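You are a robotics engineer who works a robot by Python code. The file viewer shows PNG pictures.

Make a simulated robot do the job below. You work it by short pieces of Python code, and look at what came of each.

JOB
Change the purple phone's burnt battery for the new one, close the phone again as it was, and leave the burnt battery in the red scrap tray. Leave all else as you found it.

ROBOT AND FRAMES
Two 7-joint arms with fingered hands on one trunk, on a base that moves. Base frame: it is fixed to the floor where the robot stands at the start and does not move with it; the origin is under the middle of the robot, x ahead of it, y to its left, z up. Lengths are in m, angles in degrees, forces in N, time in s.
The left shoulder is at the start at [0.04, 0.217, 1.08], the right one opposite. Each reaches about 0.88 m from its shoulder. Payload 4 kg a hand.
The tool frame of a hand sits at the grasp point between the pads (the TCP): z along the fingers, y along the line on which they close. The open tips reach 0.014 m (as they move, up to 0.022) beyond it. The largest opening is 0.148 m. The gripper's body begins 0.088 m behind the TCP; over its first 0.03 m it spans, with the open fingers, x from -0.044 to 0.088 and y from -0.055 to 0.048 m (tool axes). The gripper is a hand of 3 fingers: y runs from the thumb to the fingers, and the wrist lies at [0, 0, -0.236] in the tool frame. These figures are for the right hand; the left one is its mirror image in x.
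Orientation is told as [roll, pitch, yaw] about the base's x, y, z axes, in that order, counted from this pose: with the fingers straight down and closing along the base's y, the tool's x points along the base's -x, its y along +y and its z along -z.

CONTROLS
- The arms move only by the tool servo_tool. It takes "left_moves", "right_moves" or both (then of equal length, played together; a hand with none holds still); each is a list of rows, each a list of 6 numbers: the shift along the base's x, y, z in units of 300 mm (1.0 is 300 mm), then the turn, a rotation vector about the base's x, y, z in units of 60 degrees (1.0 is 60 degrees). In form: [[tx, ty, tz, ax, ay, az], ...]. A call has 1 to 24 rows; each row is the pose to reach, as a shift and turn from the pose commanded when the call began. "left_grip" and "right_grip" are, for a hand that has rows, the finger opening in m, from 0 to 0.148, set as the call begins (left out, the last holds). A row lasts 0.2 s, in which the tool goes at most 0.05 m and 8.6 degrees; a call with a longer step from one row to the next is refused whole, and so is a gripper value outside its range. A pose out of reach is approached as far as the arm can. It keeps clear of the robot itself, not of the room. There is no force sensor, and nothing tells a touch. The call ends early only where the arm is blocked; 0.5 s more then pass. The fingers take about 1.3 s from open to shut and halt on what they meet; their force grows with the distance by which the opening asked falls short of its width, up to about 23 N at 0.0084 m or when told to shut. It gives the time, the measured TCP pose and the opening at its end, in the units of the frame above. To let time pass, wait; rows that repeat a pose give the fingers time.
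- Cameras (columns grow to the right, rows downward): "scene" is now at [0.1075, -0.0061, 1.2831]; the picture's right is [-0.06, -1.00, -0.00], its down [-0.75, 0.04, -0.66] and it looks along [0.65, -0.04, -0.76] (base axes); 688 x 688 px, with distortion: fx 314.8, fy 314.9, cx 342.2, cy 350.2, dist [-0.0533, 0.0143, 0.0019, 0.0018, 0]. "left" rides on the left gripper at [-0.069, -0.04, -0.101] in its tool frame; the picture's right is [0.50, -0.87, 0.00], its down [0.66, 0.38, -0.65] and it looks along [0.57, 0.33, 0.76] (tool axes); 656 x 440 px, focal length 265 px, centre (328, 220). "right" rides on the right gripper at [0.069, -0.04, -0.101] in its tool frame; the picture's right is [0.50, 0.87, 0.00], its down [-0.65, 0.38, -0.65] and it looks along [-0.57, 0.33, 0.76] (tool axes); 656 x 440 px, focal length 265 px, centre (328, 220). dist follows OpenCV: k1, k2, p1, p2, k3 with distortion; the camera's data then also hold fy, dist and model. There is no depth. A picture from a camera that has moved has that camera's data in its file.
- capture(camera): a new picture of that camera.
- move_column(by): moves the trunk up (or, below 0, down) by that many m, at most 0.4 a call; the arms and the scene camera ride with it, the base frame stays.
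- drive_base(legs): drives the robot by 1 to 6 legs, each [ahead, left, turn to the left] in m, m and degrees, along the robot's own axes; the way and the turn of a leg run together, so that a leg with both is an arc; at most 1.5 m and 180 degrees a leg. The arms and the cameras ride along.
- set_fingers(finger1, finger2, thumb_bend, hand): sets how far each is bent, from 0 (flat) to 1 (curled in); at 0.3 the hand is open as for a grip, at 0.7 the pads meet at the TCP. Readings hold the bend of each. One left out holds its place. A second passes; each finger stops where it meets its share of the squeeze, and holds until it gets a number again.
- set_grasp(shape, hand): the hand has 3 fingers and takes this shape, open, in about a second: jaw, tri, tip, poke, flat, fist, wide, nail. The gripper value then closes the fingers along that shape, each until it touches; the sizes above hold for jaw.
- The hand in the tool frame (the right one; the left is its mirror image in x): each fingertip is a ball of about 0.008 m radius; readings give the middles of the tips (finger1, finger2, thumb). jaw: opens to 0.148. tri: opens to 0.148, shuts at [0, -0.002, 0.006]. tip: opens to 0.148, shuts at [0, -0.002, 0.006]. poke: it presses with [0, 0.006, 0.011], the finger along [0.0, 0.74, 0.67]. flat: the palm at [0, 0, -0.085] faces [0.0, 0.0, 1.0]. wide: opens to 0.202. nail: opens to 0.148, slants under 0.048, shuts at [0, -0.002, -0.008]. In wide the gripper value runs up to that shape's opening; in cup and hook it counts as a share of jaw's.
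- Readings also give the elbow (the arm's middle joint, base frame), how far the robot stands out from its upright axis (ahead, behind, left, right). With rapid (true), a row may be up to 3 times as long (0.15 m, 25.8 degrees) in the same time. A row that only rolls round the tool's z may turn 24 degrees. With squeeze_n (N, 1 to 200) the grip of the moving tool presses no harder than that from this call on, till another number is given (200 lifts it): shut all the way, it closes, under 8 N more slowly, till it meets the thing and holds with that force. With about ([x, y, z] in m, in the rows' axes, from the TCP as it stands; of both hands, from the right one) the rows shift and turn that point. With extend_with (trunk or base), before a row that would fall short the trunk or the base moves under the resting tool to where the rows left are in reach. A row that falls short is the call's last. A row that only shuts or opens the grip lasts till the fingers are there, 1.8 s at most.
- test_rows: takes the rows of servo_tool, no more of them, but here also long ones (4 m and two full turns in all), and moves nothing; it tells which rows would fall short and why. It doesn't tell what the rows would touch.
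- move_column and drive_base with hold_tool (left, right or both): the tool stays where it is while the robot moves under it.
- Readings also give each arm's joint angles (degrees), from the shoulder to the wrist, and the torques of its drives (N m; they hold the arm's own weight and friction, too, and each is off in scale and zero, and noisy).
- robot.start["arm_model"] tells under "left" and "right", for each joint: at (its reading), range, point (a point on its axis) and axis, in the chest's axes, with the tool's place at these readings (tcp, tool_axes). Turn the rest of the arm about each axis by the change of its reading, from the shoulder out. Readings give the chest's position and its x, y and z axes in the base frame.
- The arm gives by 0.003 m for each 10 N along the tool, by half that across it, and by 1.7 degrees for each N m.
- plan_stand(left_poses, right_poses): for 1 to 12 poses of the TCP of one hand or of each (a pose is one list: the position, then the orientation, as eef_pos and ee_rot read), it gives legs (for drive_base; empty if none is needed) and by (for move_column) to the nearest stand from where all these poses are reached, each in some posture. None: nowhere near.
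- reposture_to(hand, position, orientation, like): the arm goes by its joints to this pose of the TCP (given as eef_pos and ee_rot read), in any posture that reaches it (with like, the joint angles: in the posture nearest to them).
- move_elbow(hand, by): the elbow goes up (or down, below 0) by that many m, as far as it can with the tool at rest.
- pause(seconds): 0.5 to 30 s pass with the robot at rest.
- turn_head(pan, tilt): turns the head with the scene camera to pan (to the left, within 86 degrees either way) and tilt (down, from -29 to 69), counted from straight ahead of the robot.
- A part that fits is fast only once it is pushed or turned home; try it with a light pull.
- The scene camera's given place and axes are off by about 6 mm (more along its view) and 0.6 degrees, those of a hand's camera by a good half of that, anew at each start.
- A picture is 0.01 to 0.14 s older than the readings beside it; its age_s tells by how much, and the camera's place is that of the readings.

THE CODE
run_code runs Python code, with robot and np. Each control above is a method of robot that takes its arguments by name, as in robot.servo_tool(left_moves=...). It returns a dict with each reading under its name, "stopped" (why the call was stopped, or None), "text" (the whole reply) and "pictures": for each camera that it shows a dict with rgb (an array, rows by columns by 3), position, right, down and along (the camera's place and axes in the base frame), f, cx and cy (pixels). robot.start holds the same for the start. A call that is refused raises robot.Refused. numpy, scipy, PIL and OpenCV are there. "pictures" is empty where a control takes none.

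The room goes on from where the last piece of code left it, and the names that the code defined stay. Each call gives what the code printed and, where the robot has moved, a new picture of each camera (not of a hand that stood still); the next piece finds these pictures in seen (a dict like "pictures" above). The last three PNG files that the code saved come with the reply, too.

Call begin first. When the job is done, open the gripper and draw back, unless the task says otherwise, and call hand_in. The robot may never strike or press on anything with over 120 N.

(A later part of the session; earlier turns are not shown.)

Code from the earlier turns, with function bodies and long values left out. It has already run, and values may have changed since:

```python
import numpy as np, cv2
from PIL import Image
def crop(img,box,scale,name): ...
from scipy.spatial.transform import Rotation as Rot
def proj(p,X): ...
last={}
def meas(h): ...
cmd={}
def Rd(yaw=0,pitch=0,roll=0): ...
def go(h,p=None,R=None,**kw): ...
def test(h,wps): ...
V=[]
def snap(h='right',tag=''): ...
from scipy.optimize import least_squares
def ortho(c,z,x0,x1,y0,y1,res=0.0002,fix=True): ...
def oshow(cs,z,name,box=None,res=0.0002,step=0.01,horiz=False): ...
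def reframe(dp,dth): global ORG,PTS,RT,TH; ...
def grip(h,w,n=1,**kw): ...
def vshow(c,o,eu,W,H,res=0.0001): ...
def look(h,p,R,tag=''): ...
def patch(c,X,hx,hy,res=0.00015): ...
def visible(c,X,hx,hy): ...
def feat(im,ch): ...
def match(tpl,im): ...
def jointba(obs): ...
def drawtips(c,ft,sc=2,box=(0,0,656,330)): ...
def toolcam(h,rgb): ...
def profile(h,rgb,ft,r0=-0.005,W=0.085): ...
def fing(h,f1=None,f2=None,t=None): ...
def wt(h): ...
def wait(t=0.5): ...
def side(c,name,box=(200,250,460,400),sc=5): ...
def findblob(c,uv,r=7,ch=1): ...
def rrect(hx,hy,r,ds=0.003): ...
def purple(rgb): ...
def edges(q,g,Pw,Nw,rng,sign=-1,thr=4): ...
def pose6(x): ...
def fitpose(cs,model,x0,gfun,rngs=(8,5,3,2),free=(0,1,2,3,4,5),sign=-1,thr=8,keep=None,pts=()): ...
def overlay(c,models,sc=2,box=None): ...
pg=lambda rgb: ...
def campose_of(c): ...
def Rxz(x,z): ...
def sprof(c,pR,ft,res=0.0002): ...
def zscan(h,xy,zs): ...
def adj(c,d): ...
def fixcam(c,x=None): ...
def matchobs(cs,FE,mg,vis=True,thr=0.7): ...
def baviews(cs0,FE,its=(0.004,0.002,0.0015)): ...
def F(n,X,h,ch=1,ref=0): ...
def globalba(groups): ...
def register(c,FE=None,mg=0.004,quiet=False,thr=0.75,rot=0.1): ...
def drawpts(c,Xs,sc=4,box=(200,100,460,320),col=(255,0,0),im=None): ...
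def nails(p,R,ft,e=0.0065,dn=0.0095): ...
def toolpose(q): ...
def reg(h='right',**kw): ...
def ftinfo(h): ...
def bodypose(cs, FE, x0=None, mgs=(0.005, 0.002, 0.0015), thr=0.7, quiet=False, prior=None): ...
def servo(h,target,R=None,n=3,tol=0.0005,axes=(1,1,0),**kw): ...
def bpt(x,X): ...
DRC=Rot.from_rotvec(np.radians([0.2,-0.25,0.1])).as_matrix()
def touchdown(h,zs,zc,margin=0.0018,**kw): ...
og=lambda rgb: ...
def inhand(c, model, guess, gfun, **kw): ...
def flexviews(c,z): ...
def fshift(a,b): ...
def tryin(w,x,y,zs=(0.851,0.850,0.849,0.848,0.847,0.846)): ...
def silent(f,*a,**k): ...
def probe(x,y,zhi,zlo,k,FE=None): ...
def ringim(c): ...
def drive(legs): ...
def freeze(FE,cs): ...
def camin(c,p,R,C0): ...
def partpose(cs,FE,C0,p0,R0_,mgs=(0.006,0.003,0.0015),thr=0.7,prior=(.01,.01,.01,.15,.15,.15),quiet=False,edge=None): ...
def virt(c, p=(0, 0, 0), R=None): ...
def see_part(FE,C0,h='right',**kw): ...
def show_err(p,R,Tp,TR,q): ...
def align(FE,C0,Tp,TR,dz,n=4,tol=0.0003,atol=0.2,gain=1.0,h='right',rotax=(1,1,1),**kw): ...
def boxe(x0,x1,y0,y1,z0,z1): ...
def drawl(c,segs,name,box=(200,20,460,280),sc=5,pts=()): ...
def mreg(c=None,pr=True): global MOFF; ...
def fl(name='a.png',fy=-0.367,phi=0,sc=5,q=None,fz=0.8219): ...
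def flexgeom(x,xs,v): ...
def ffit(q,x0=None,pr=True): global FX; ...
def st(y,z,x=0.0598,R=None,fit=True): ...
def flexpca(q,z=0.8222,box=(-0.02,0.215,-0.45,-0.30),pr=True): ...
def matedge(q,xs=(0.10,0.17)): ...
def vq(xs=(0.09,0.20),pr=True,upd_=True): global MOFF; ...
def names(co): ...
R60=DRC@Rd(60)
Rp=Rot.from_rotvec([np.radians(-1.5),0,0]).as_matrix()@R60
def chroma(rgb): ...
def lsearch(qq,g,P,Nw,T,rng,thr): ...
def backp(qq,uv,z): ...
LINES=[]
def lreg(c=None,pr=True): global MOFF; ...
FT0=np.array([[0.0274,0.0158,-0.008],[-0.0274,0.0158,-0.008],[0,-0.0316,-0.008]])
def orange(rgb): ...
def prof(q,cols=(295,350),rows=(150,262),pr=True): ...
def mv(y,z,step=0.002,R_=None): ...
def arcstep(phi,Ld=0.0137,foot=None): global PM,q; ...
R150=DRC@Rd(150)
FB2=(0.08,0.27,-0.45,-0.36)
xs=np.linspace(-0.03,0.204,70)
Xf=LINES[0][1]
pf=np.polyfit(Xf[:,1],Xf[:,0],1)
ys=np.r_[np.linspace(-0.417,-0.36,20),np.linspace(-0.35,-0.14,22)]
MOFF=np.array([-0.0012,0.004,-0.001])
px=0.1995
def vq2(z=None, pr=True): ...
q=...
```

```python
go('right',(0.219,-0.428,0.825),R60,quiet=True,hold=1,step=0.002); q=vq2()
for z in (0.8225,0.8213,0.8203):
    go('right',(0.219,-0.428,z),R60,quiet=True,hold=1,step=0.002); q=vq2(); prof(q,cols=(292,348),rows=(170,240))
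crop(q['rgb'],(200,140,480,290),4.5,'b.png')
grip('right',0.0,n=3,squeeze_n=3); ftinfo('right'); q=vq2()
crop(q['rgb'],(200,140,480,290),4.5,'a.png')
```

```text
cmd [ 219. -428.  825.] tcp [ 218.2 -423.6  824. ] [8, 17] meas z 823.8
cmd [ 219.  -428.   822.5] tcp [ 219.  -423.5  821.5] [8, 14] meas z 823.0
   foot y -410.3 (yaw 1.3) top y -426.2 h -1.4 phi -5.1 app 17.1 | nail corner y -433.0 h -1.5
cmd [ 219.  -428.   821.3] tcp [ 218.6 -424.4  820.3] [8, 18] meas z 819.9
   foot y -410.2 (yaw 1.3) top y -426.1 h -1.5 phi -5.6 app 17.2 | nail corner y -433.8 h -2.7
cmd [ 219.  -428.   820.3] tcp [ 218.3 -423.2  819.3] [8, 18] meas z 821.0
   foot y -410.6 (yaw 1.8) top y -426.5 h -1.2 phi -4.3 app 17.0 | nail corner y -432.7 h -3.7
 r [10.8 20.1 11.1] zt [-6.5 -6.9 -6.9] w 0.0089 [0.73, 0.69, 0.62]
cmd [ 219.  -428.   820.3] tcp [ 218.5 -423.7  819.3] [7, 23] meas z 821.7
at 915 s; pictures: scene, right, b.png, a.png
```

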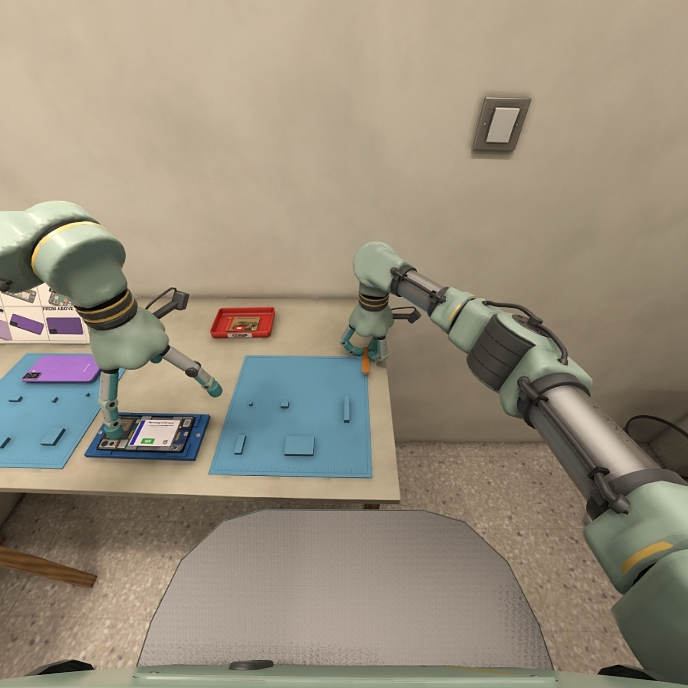

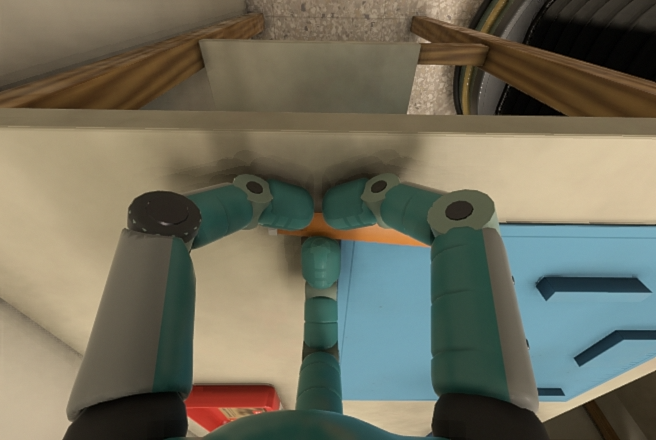

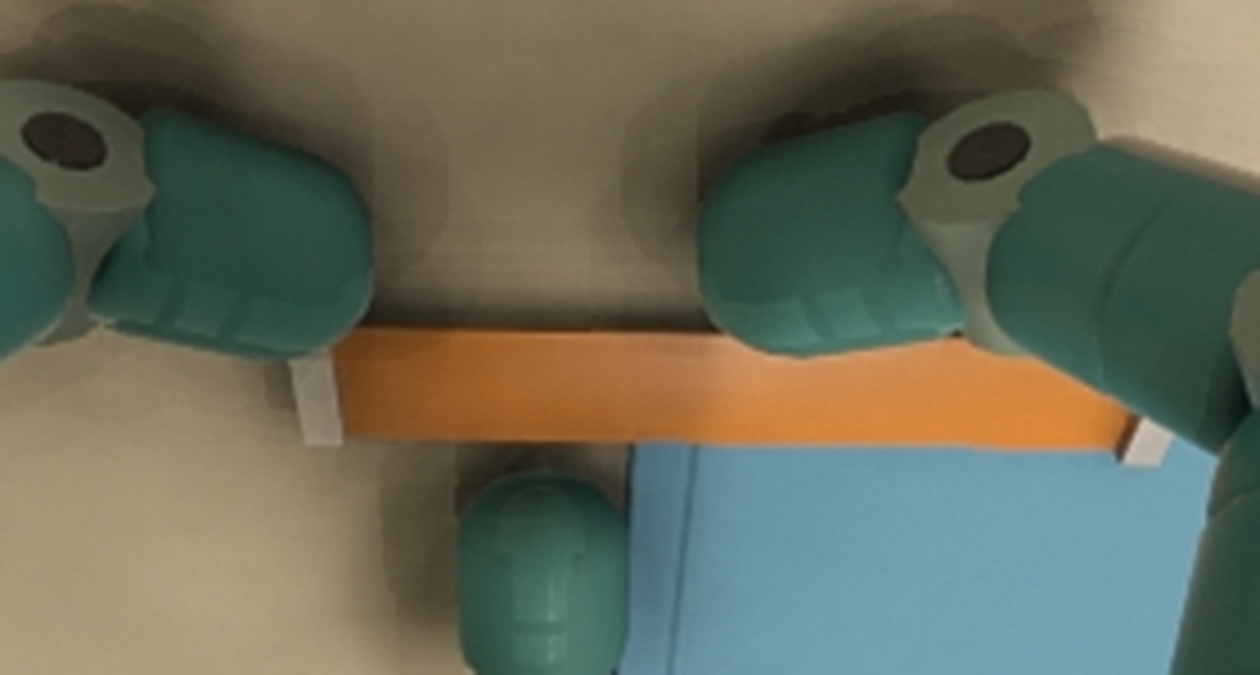

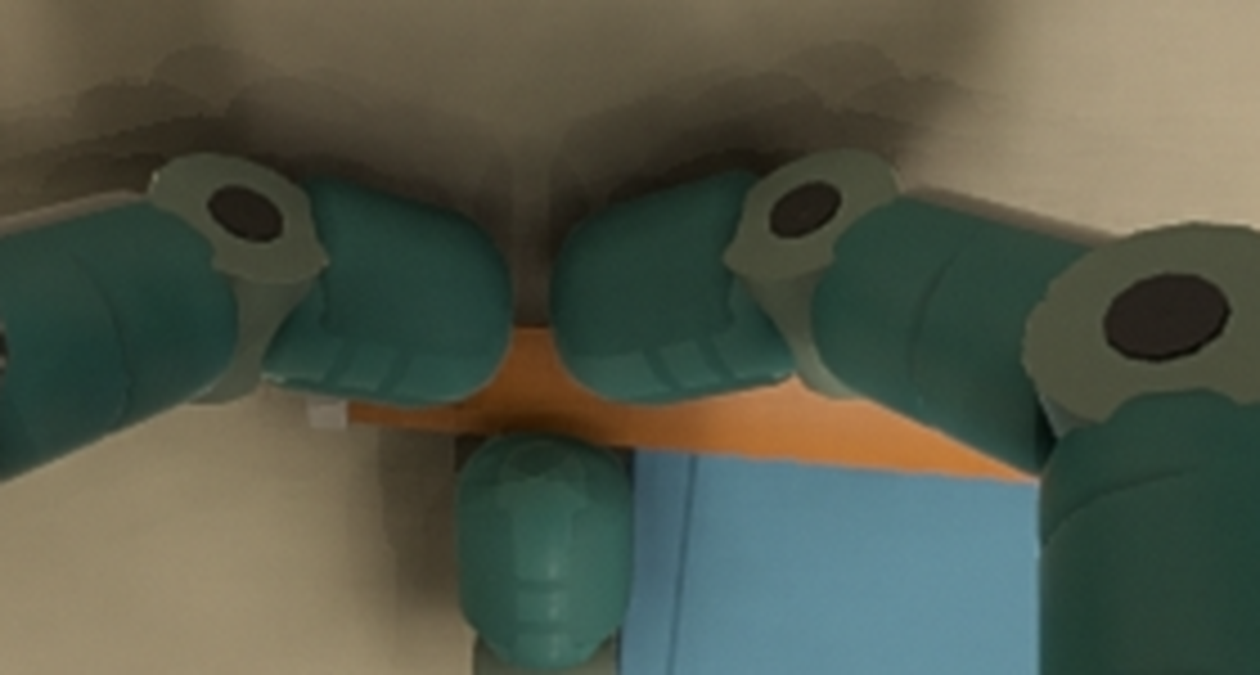

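```python
ims=[]
for z in (0.824,0.828,0.836):
    go('right',(0.219,-0.428,z),R60,quiet=True,hold=1,step=0.002); q=vq2(); ftinfo('right')
    ims.append(np.array(Image.fromarray(q['rgb']).crop((220,170,500,270)).resize((1260,450),Image.LANCZOS)))
Image.fromarray(np.vstack(ims)).save('a.png')
```

```text
cmd [ 219. -428.  824.] tcp [ 218.6 -423.6  823. ] [5, 25] meas z 822.4
 r [ 8.4 19.8  9.2] zt [-8.2 -7.6 -8.2] w 0.0063 [0.75, 0.69, 0.63]
cmd [ 219. -428.  828.] tcp [ 218.6 -424.6  827. ] [3, 26] meas z 827.2
 r [ 8.4 19.8  9.2] zt [-8.2 -7.6 -8.2] w 0.0063 [0.75, 0.69, 0.63]
cmd [ 219. -428.  836.] tcp [ 219.2 -424.8  835. ] [4, 27] meas z 834.6
 r [ 8.4 19.8  9.2] zt [-8.2 -7.6 -8.2] w 0.0063 [0.75, 0.69, 0.63]
at 918 s; pictures: scene, right, a.png
```

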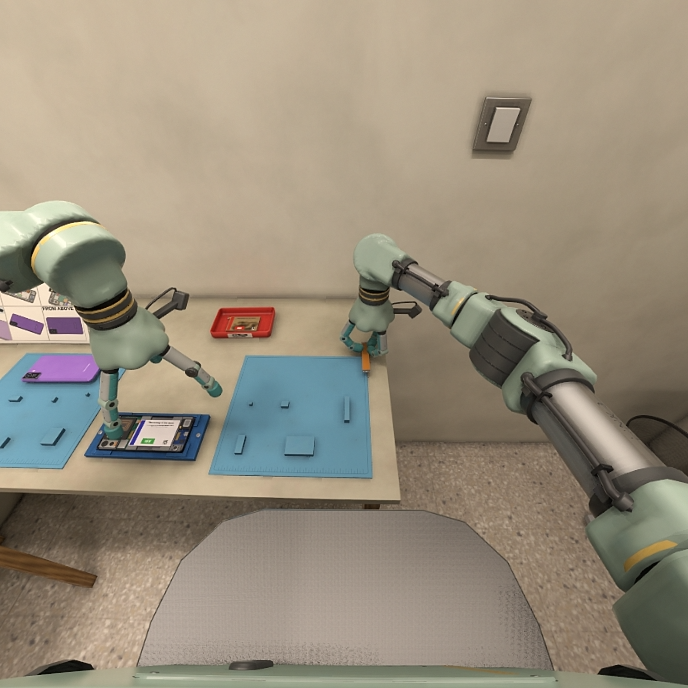

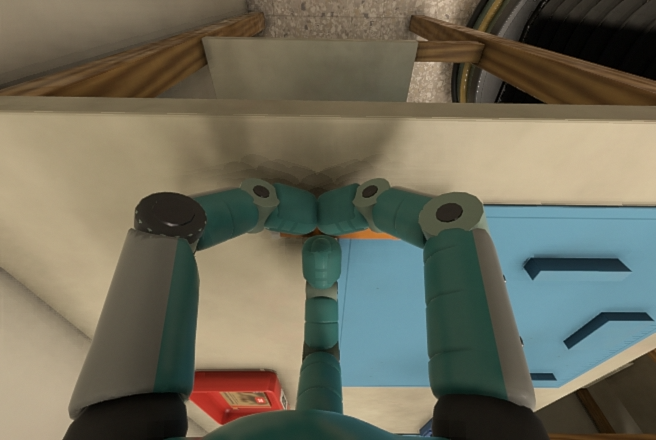

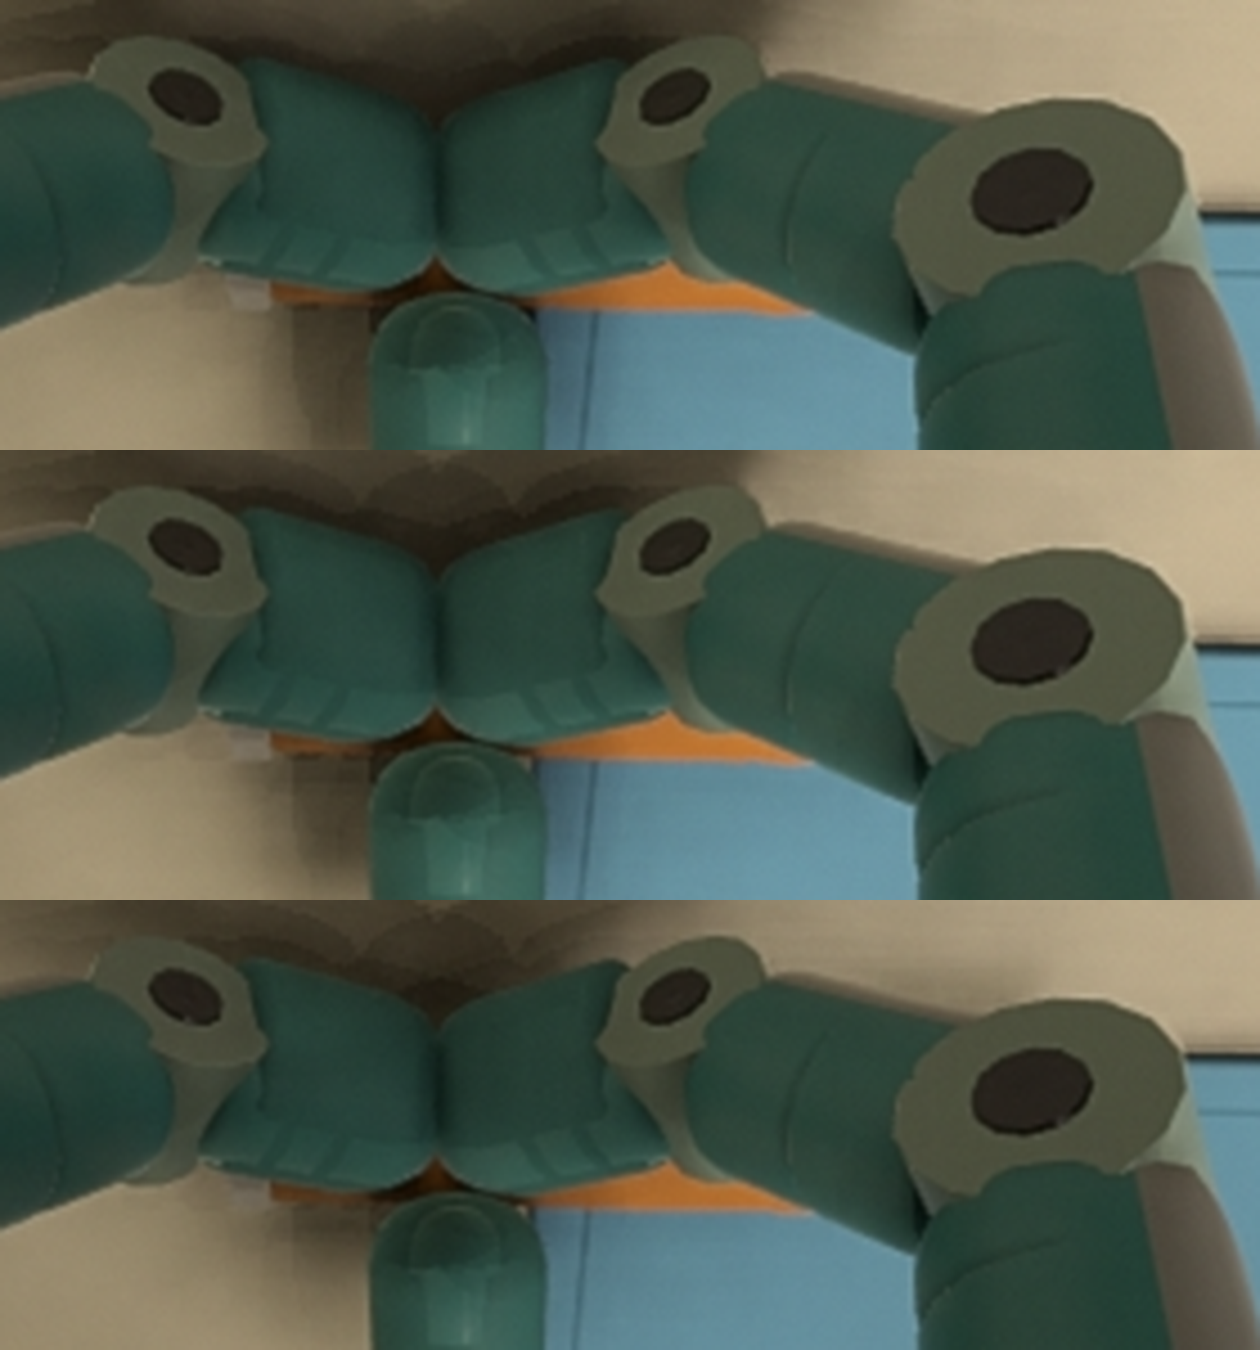

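```python
test('right',[((0.19,-0.36,0.85),R60),((0.10,-0.31,0.85),DRC@Rd(110)),((-0.012,-0.265,0.85),R150),((-0.012,-0.265,0.83),R150)])
go('right',(0.219,-0.428,0.848),R60,quiet=True,step=0.005)
go('right',(0.18,-0.33,0.852),R60,quiet=True,step=0.012); ftinfo('right')
go('right',(0.13,-0.29,0.852),R150,quiet=True,step=0.012,astep=5); ftinfo('right')
go('right',(0.03,-0.265,0.852),R150,hold=2,step=0.012); ftinfo('right'); print(last['right_joint angles'])
c=snap('right','carry'); q=virt(c,cmd['right'][0]+MOFF,R150)
oshow([q],0.8315,'a.png',box=(-0.08,0.06,-0.35,-0.22),res=0.00015)
```

```text
every row is in reach
right fingertips at the last pose, as now bent (base frame): [[0.63, -0.381, 0.837], [0.61, -0.366, 0.837], [0.636, -0.368, 0.837]]
 r [ 8.4 19.8  9.2] zt [-8.2 -7.6 -8.2] w 0.0063 [0.75, 0.69, 0.63]
 r [ 8.4 19.8  9.2] zt [-8.2 -7.6 -8.2] w 0.0063 [0.75, 0.69, 0.63]
right t=928.5 pos [ 0.032  -0.2656  0.8507] rpy [  0.1   0.1 150.2] err mm [ 2.  -0.6 -1.3] deg [-0.3  0.2  0. ] w 0.0063 stopped None
 r [ 8.4 19.8  9.2] zt [-8.2 -7.6 -8.2] w 0.0063 [0.75, 0.69, 0.63]
[72.4, -3.1, -77.6, 86.7, 116.0, -127.0, -109.2]
at 928 s; pictures: scene, right, a.png
```

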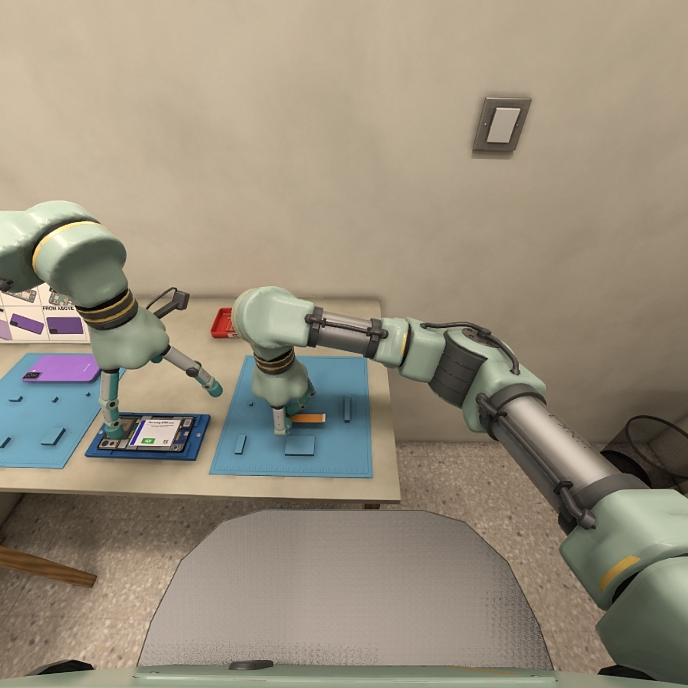

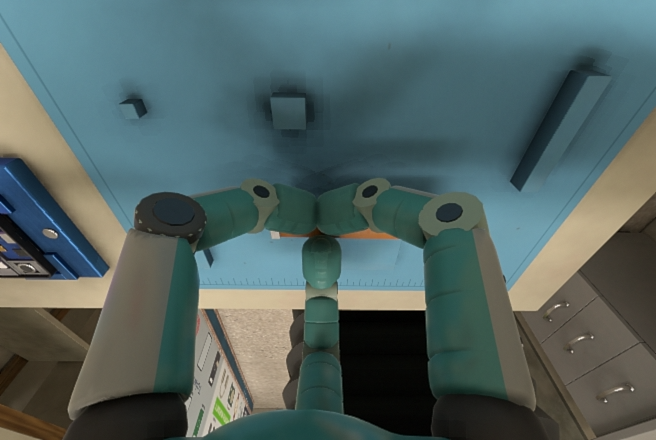

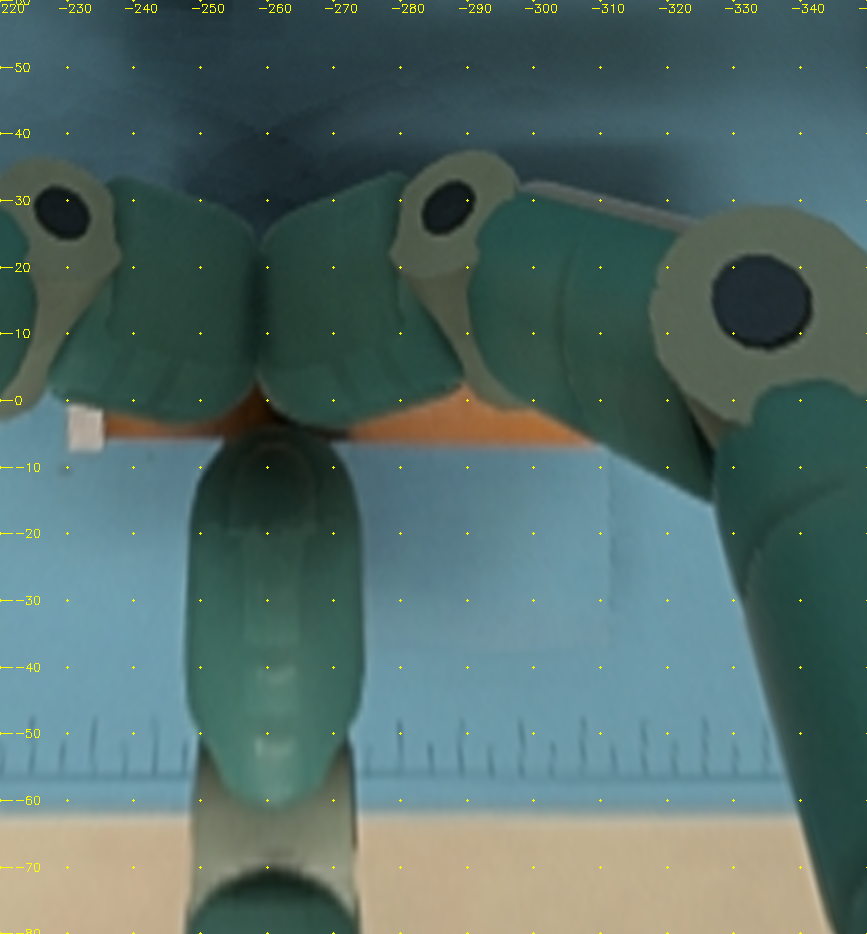

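```python
q=lreg(V[-1])
go('right',(-0.009,-0.268,0.846),R150,hold=2,step=0.008,quiet=True); q=lreg()
oshow([q],0.8315,'b.png',box=(-0.06,0.04,-0.35,-0.22),res=0.00015)
for z in (0.839,0.836,0.8345,0.8335):
    go('right',(-0.009,-0.268,z),R150,hold=1,step=0.002,quiet=True); q=lreg(); ftinfo('right')
oshow([q],0.8315,'a.png',box=(-0.06,0.04,-0.35,-0.22),res=0.00015)
```

```text
cmd [  30. -265.  852.] lreg [  30.7 -263.   852.4] [ 0.17 -0.46  0.33] [0, 30, 12, 14] med 0.03
cmd [  -9. -268.  846.] lreg [  -8.7 -265.3  846.1] [ 0.17 -0.24  0.11] [0, 17, 4, 11] med 0.08
cmd [  -9. -268.  839.] lreg [  -9.1 -265.5  840.3] [ 0.18 -0.13  0.09] [0, 15, 3, 11] med 0.07
 r [ 8.4 19.8  9.2] zt [-8.2 -7.6 -8.2] w 0.0063 [0.75, 0.69, 0.63]
cmd [  -9. -268.  836.] lreg [  -8.9 -266.2  836.9] [ 0.22 -0.19  0.05] [0, 14, 2, 11] med 0.07
 r [ 8.4 19.8  9.2] zt [-8.2 -7.6 -8.2] w 0.0062 [0.75, 0.69, 0.63]
cmd [  -9.  -268.   834.5] lreg [  -7.8 -266.   835.4] [ 0.21 -0.15  0.08] [0, 14, 2, 11] med 0.06
 r [ 8.4 19.8  9.2] zt [-8.2 -7.6 -8.2] w 0.0062 [0.75, 0.69, 0.63]
cmd [  -9.  -268.   833.5] lreg [  -7.8 -266.3  834.1] [ 0.32 -0.18  0.08] [0, 14, 2, 11] med 0.06
 r [ 8.4 19.8  9.2] zt [-8.2 -7.6 -8.2] w 0.0062 [0.75, 0.69, 0.63]
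at 933 s; pictures: scene, right, b.png, a.png
```

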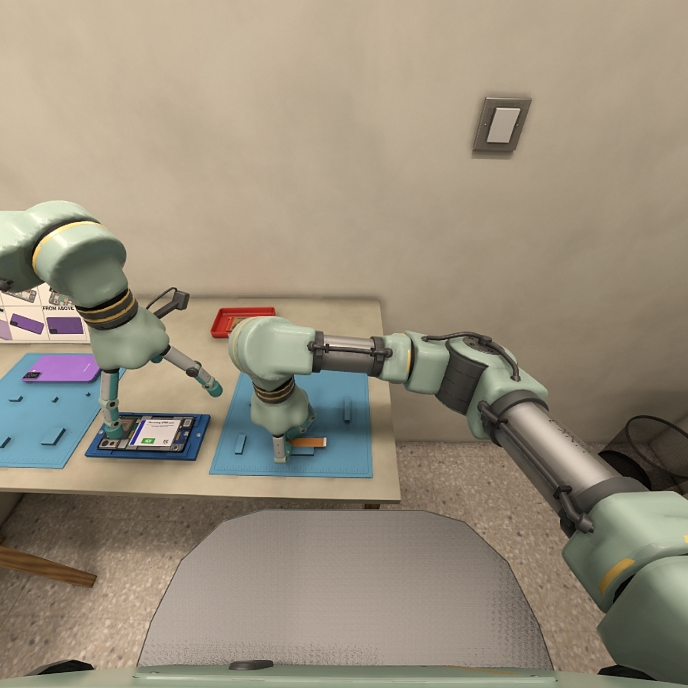

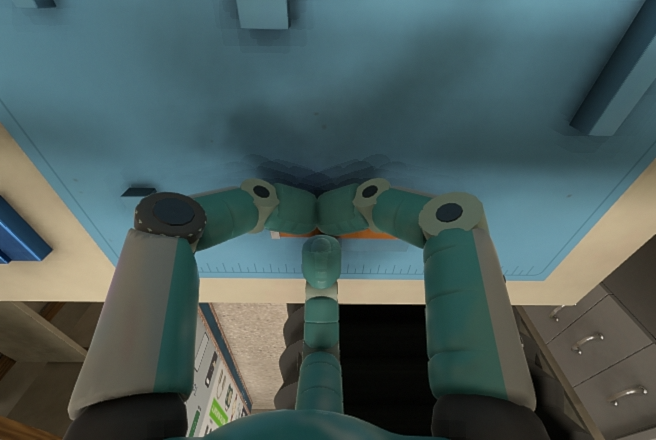

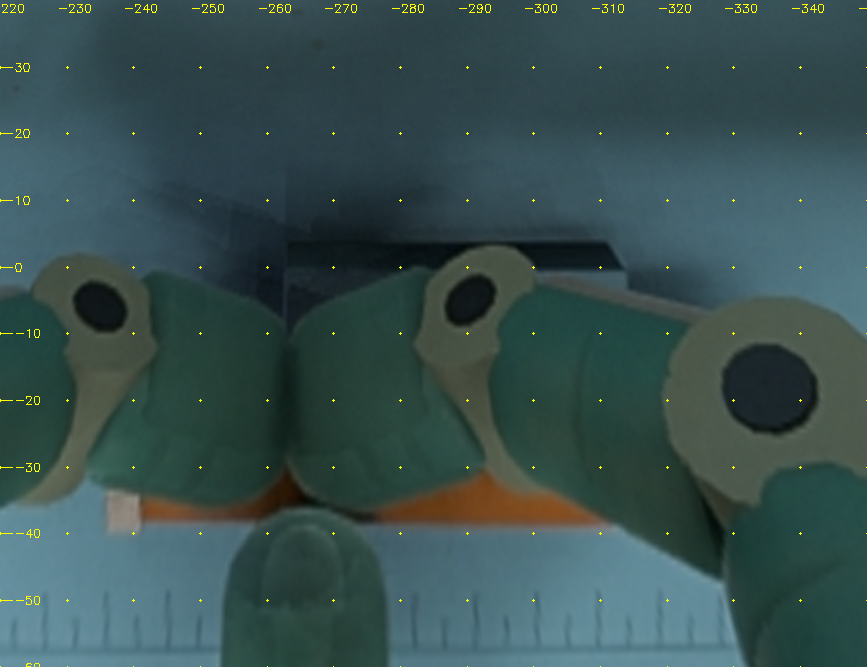

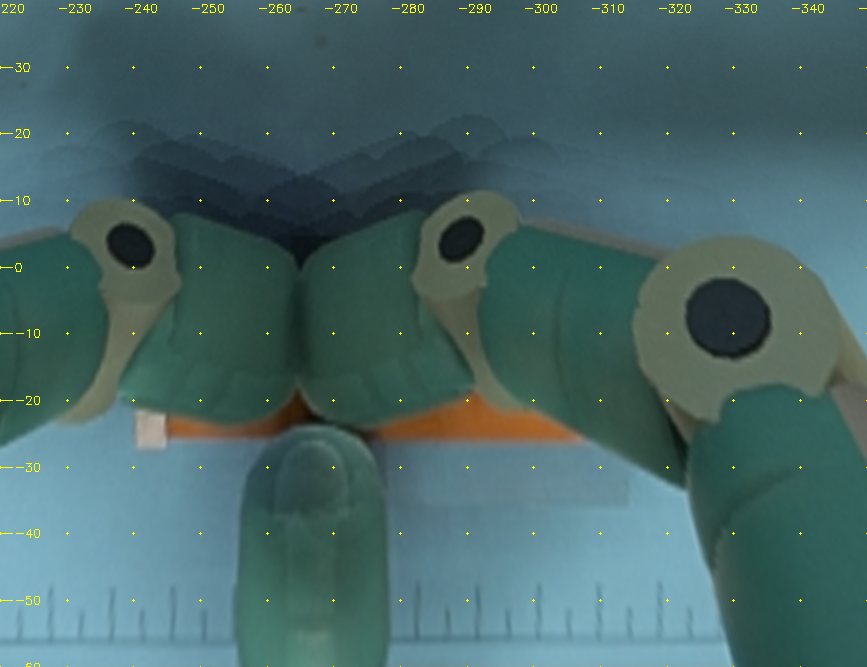

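```python
go('right',(-0.009,-0.268,0.8323),R150,hold=1,step=0.002,quiet=True); q=lreg(); ftinfo('right')
ims=[]
for w in (0.024,0.034,0.044):
    grip('right',w,n=2); ftinfo('right'); q=lreg()
    ims.append(np.array(Image.fromarray(q['rgb']).crop((220,170,500,270)).resize((1260,450),Image.LANCZOS)))
Image.fromarray(np.vstack(ims)).save('a.png')
```

```text
cmd [  -9.  -268.   832.3] lreg [  -7.7 -265.2  832.6] [ 0.23 -0.17  0.06] [0, 13, 1, 12] med 0.08
 r [ 8.4 19.8  9.2] zt [-8.2 -7.6 -8.2] w 0.0062 [0.75, 0.69, 0.63]
 r [20.7 19.8 19.4] zt [-8.1 -7.6 -7.2] w 0.024 [0.69, 0.69, 0.57]
cmd [  -9.  -268.   832.3] lreg [  -7.8 -265.7  832.6] [ 0.39 -0.18  0.07] [0, 13, 2, 12] med 0.07
 r [25.6 24.9 25. ] zt [-8.  -7.7 -7.4] w 0.0333 [0.65, 0.65, 0.54]
cmd [  -9.  -268.   832.3] lreg [  -7.8 -265.8  832.6] [ 0.43 -0.17  0.07] [0, 13, 1, 11] med 0.07
 r [30.  29.7 29.9] zt [-7.8 -7.7 -8.3] w 0.0424 [0.62, 0.62, 0.51]
cmd [  -9.  -268.   832.3] lreg [  -7.8 -265.8  832.6] [ 0.44 -0.17  0.07] [0, 13, 1, 11] med 0.07
at 937 s; pictures: scene, right, a.png
```

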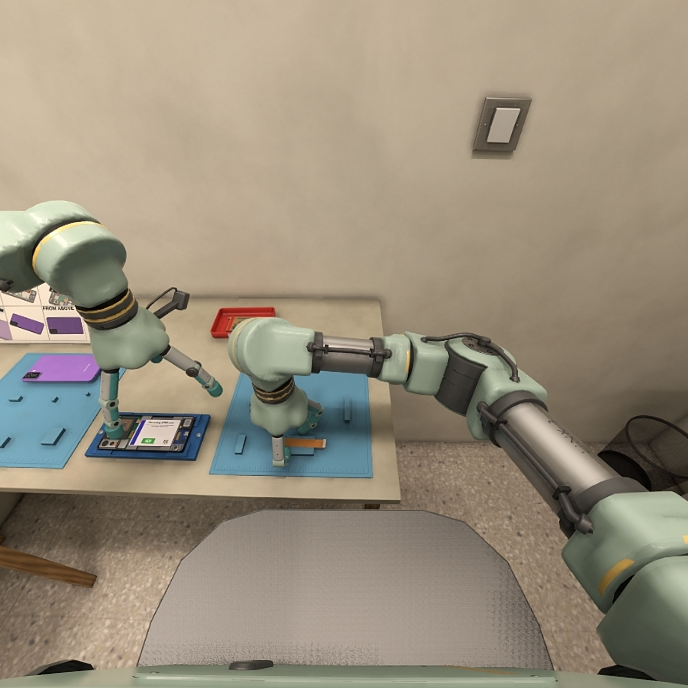

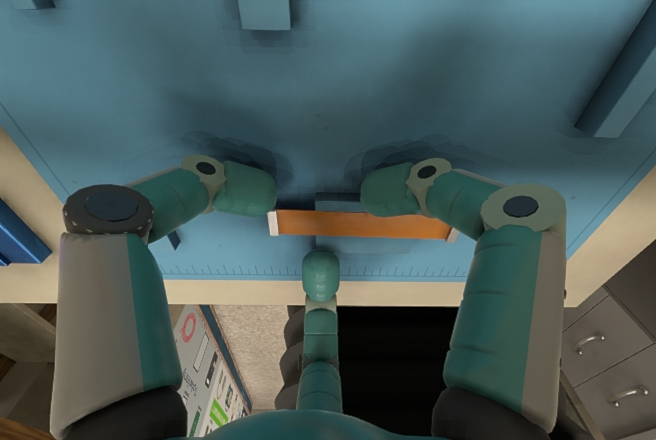

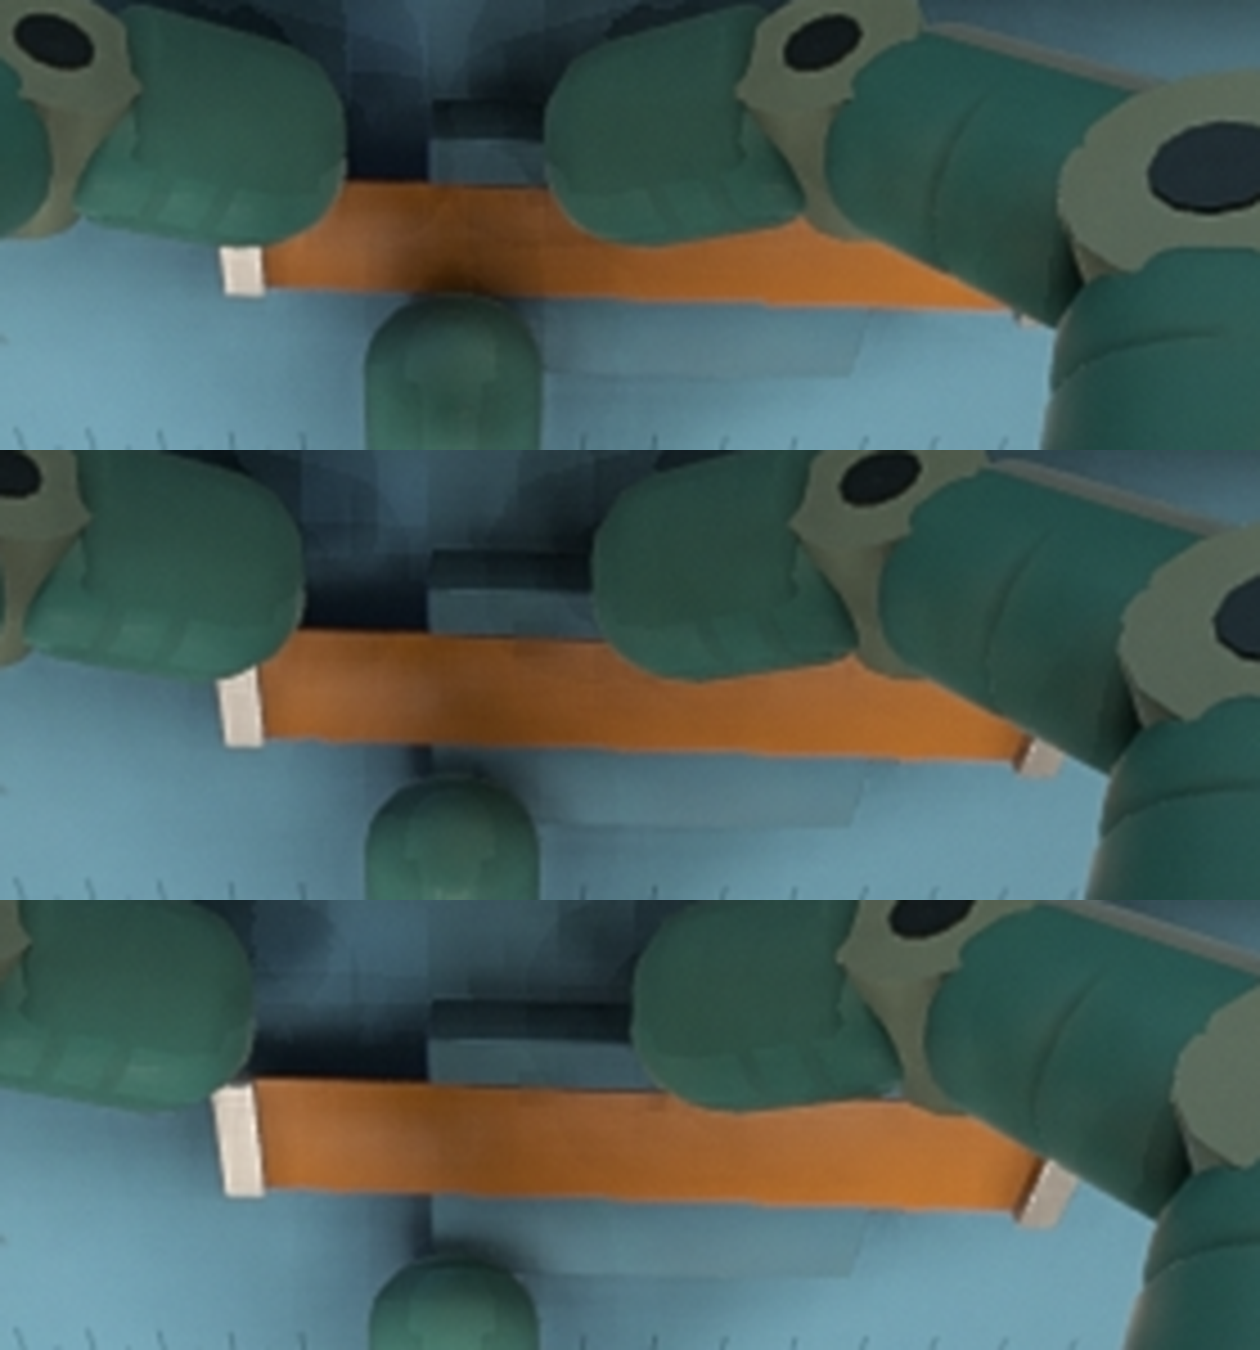

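```python
def flexy(q,z=0.832,pr=True):
    res=0.0002; box=(-0.05,0.05,-0.35,-0.23); im=ortho(q,z,*box,res); m=(orange(im)>0.5).astype(np.uint8)
    n,lab,stt,_=cv2.connectedComponentsWithStats(m); k=1+np.argmax(stt[1:,4]); vv,uu=np.nonzero(lab==k)
    P=np.stack([box[1]-vv*res,box[3]-uu*res],1); (cx,cy),(a,b),ang=cv2.minAreaRect((P*1e3).astype(np.float32))
    if a<b: a,b,ang=b,a,ang+90
    ang=(ang)%180-90
    if pr: print('  flex centre %.1f %.1f len %.1f wid %.1f yaw %.1f'%(cx,cy,a,b,ang))
    return np.array([cx,cy])*1e-3,ang,b*1e-3
go('right',(-0.009,-0.268,0.842),R150,step=0.003,quiet=True)
grip('right',0.047,n=2,squeeze_n=200)
Rq=Rot.from_rotvec([0,np.radians(-3.5),0]).as_matrix()@R150
go('right',(-0.006,-0.292,0.843),Rq,step=0.006,hold=2,quiet=True); q=lreg(); flexy(q)
print(np.round(nails(q['tcp'],q['R'],FT0,0.0054,0.0093)*1e3,1))
oshow([q],0.8318,'a.png',box=(-0.06,0.04,-0.35,-0.22),res=0.00015)
```

```text
cmd [  -6. -292.  843.] lreg [  -6.2 -290.3  843.5] [ 0.81 -0.1   0.04] [0, 19, 0, 10] med 0.08
  flex centre -15.0 -288.9 len 86.6 wid 15.3 yaw -1.7
[[   7.  -313.   842.7]
 [ -32.3 -290.3  840.4]
 [   6.9 -267.6  843.4]]
at 940 s; pictures: scene, right, a.png
```

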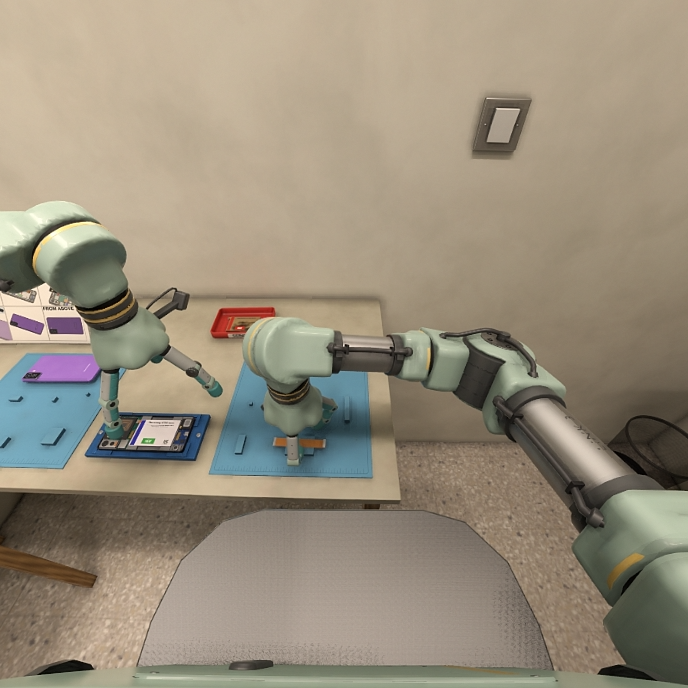

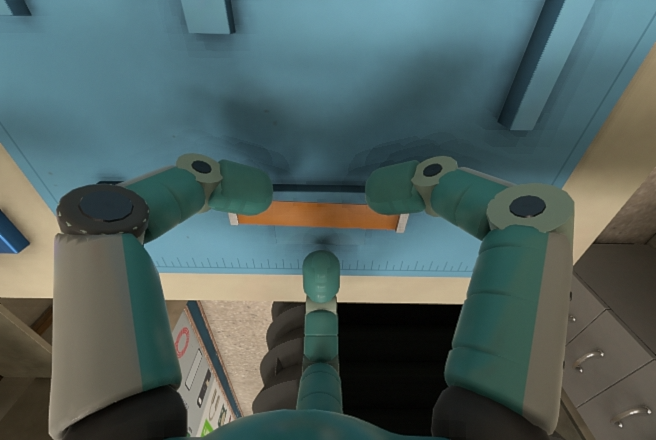

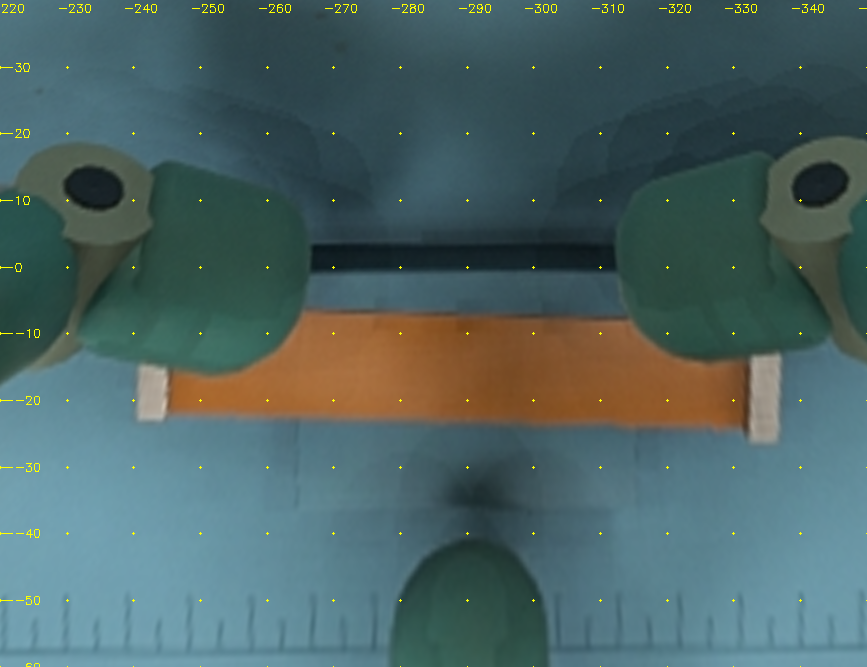

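```python
py=-0.2925
for z in (0.838,0.8355,0.834,0.8332):
    go('right',(-0.003,py,z),Rq,step=0.002,hold=1,quiet=True); q=lreg()
for x in (0.001,0.005,0.008,0.011,0.013):
    go('right',(x,py,0.8332),Rq,step=0.001,hold=1,quiet=True); q=lreg(); C,ang,wd=flexy(q); print('   rel %.1f'%((C[0]-q['tcp'][0])*1e3))
    if C[0]>-0.004: break
oshow([q],0.8318,'a.png',box=(-0.06,0.04,-0.35,-0.22),res=0.00015)
```

```text
cmd [  -3.  -292.5  838. ] lreg [  -3.1 -291.8  838.3] [ 0.67 -0.11  0.05] [0, 17, 0, 10] med 0.07
cmd [  -3.  -292.5  835.5] lreg [  -3.1 -292.1  835.8] [ 0.66 -0.07  0.08] [0, 16, 0, 10] med 0.07
cmd [  -3.  -292.5  834. ] lreg [  -2.7 -291.6  833.9] [ 0.66 -0.09  0.07] [0, 16, 0, 10] med 0.07
cmd [  -3.  -292.5  833.2] lreg [  -3.2 -290.8  833.8] [ 0.66 -0.12  0.04] [0, 17, 0, 10] med 0.04
cmd [   1.  -292.5  833.2] lreg [   0.6 -291.1  834. ] [ 0.64 -0.09  0.06] [0, 17, 0, 11] med 0.07
  flex centre -14.5 -288.1 len 87.0 wid 16.6 yaw -2.0
   rel -15.2
cmd [   5.  -292.5  833.2] lreg [   5.  -291.3  833.3] [ 0.64 -0.04  0.11] [0, 16, 0, 12] med 0.09
  flex centre -12.1 -288.6 len 86.8 wid 16.5 yaw -0.5
   rel -17.1
cmd [   8.  -292.5  833.2] lreg [   7.9 -292.4  833.4] [ 0.62 -0.05  0.11] [0, 15, 0, 12] med 0.07
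  flex centre -9.3 -289.1 len 86.2 wid 16.6 yaw 0.5
   rel -17.2
cmd [  11.  -292.5  833.2] lreg [  10.8 -290.8  833.5] [ 0.65 -0.1   0.05] [0, 18, 0, 14] med 0.08
  flex centre -7.6 -288.0 len 87.0 wid 16.7 yaw 0.9
   rel -18.4
cmd [  13.  -292.5  833.2] lreg [  12.8 -290.4  833.3] [ 0.62 -0.07  0.07] [0, 17, 0, 13] med 0.04
  flex centre -4.5 -288.2 len 86.8 wid 16.6 yaw 1.0
   rel -17.3
at 948 s; pictures: scene, right, a.png
```

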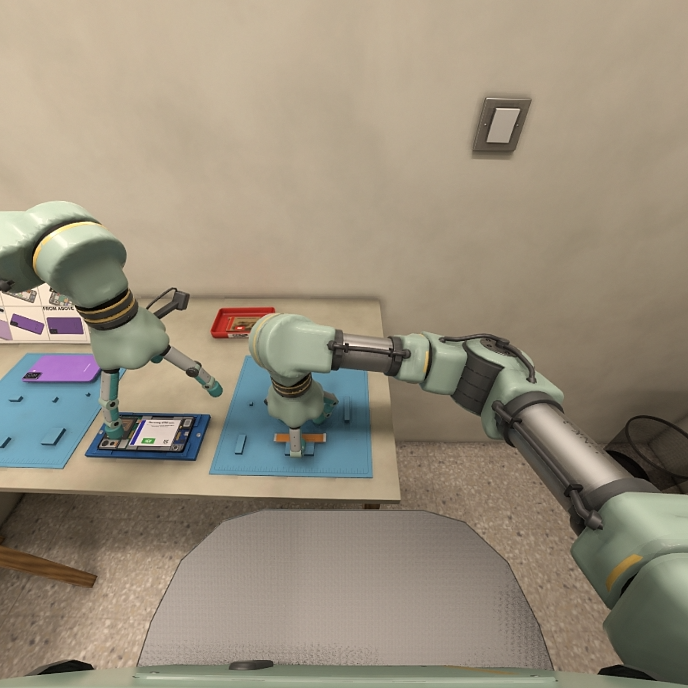

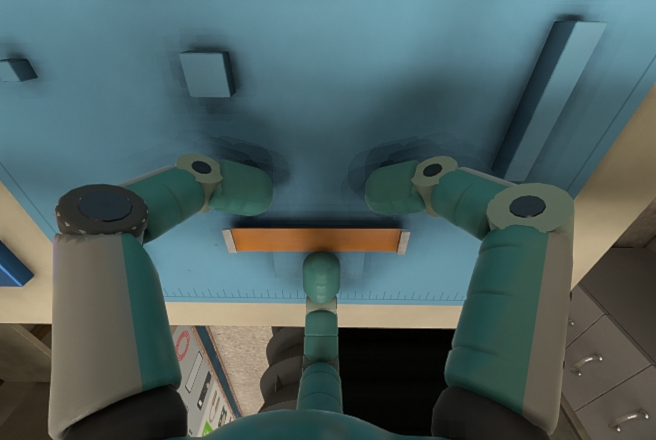

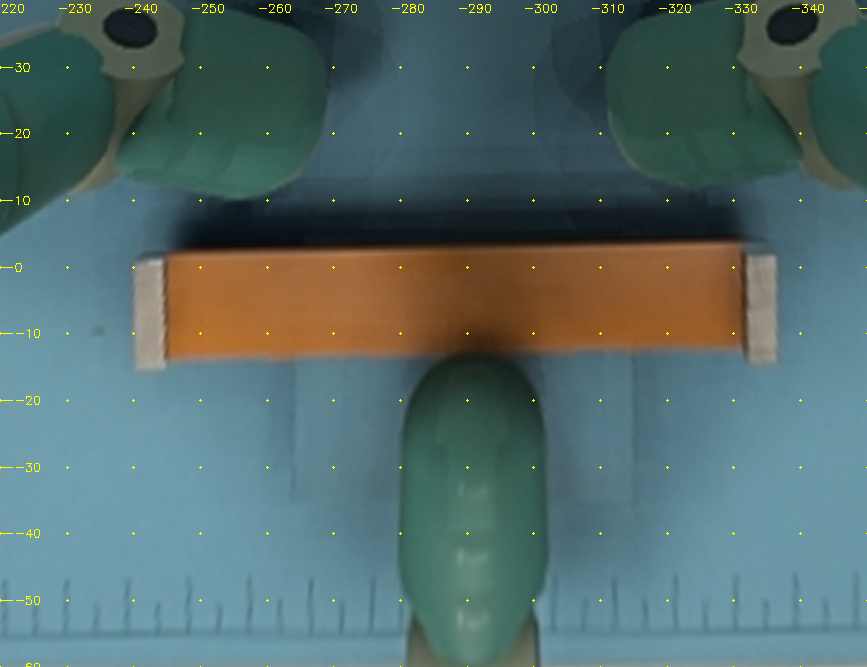

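```python
x=0.013; ims=[]
for i in range(12):
    x+=0.001 if i<2 else 0.0006
    go('right',(x,py,0.8334),Rq,step=0.0005,hold=1,quiet=True); q=lreg(pr=False); C,ang,wd=flexy(q); rl=(C[0]-q['tcp'][0])*1e3; print('   x %.1f rel %.1f'%(x*1e3,rl))
    ims.append(np.array(Image.fromarray(q['rgb']).crop((200,170,440,270)).resize((1200,500),Image.LANCZOS)))
    if rl>-15.5 or wd<0.0145 or wd>0.0178: break
wait(0.5); q=lreg(pr=False); ims.append(np.array(Image.fromarray(q['rgb']).crop((200,170,440,270)).resize((1200,500),Image.LANCZOS)))
Image.fromarray(np.vstack(ims[-3:])).save('a.png')
```

```text
flex centre -3.4 -289.0 len 86.1 wid 16.7 yaw 0.8
   x 14.0 rel -17.4
  flex centre -2.6 -288.4 len 86.7 wid 16.7 yaw 0.9
   x 15.0 rel -17.6
  flex centre -1.8 -288.2 len 86.9 wid 16.6 yaw 0.6
   x 15.6 rel -17.9
  flex centre -1.6 -288.1 len 86.9 wid 16.8 yaw 0.9
   x 16.2 rel -17.9
  flex centre -1.8 -288.1 len 87.0 wid 16.6 yaw 0.4
   x 16.8 rel -18.1
  flex centre -0.2 -288.0 len 86.8 wid 16.4 yaw 0.6
   x 17.4 rel -18.1
  flex centre 0.2 -287.7 len 86.9 wid 17.4 yaw 1.0
   x 18.0 rel -18.1
  flex centre -0.0 -287.7 len 87.0 wid 17.4 yaw 0.4
   x 18.6 rel -18.6
  flex centre 2.3 -288.0 len 86.8 wid 17.7 yaw 0.4
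   x 19.2 rel -17.7
  flex centre 5.3 -287.9 len 87.0 wid 20.2 yaw 0.2
   x 19.8 rel -16.0
at 957 s; pictures: scene, right, a.png
```

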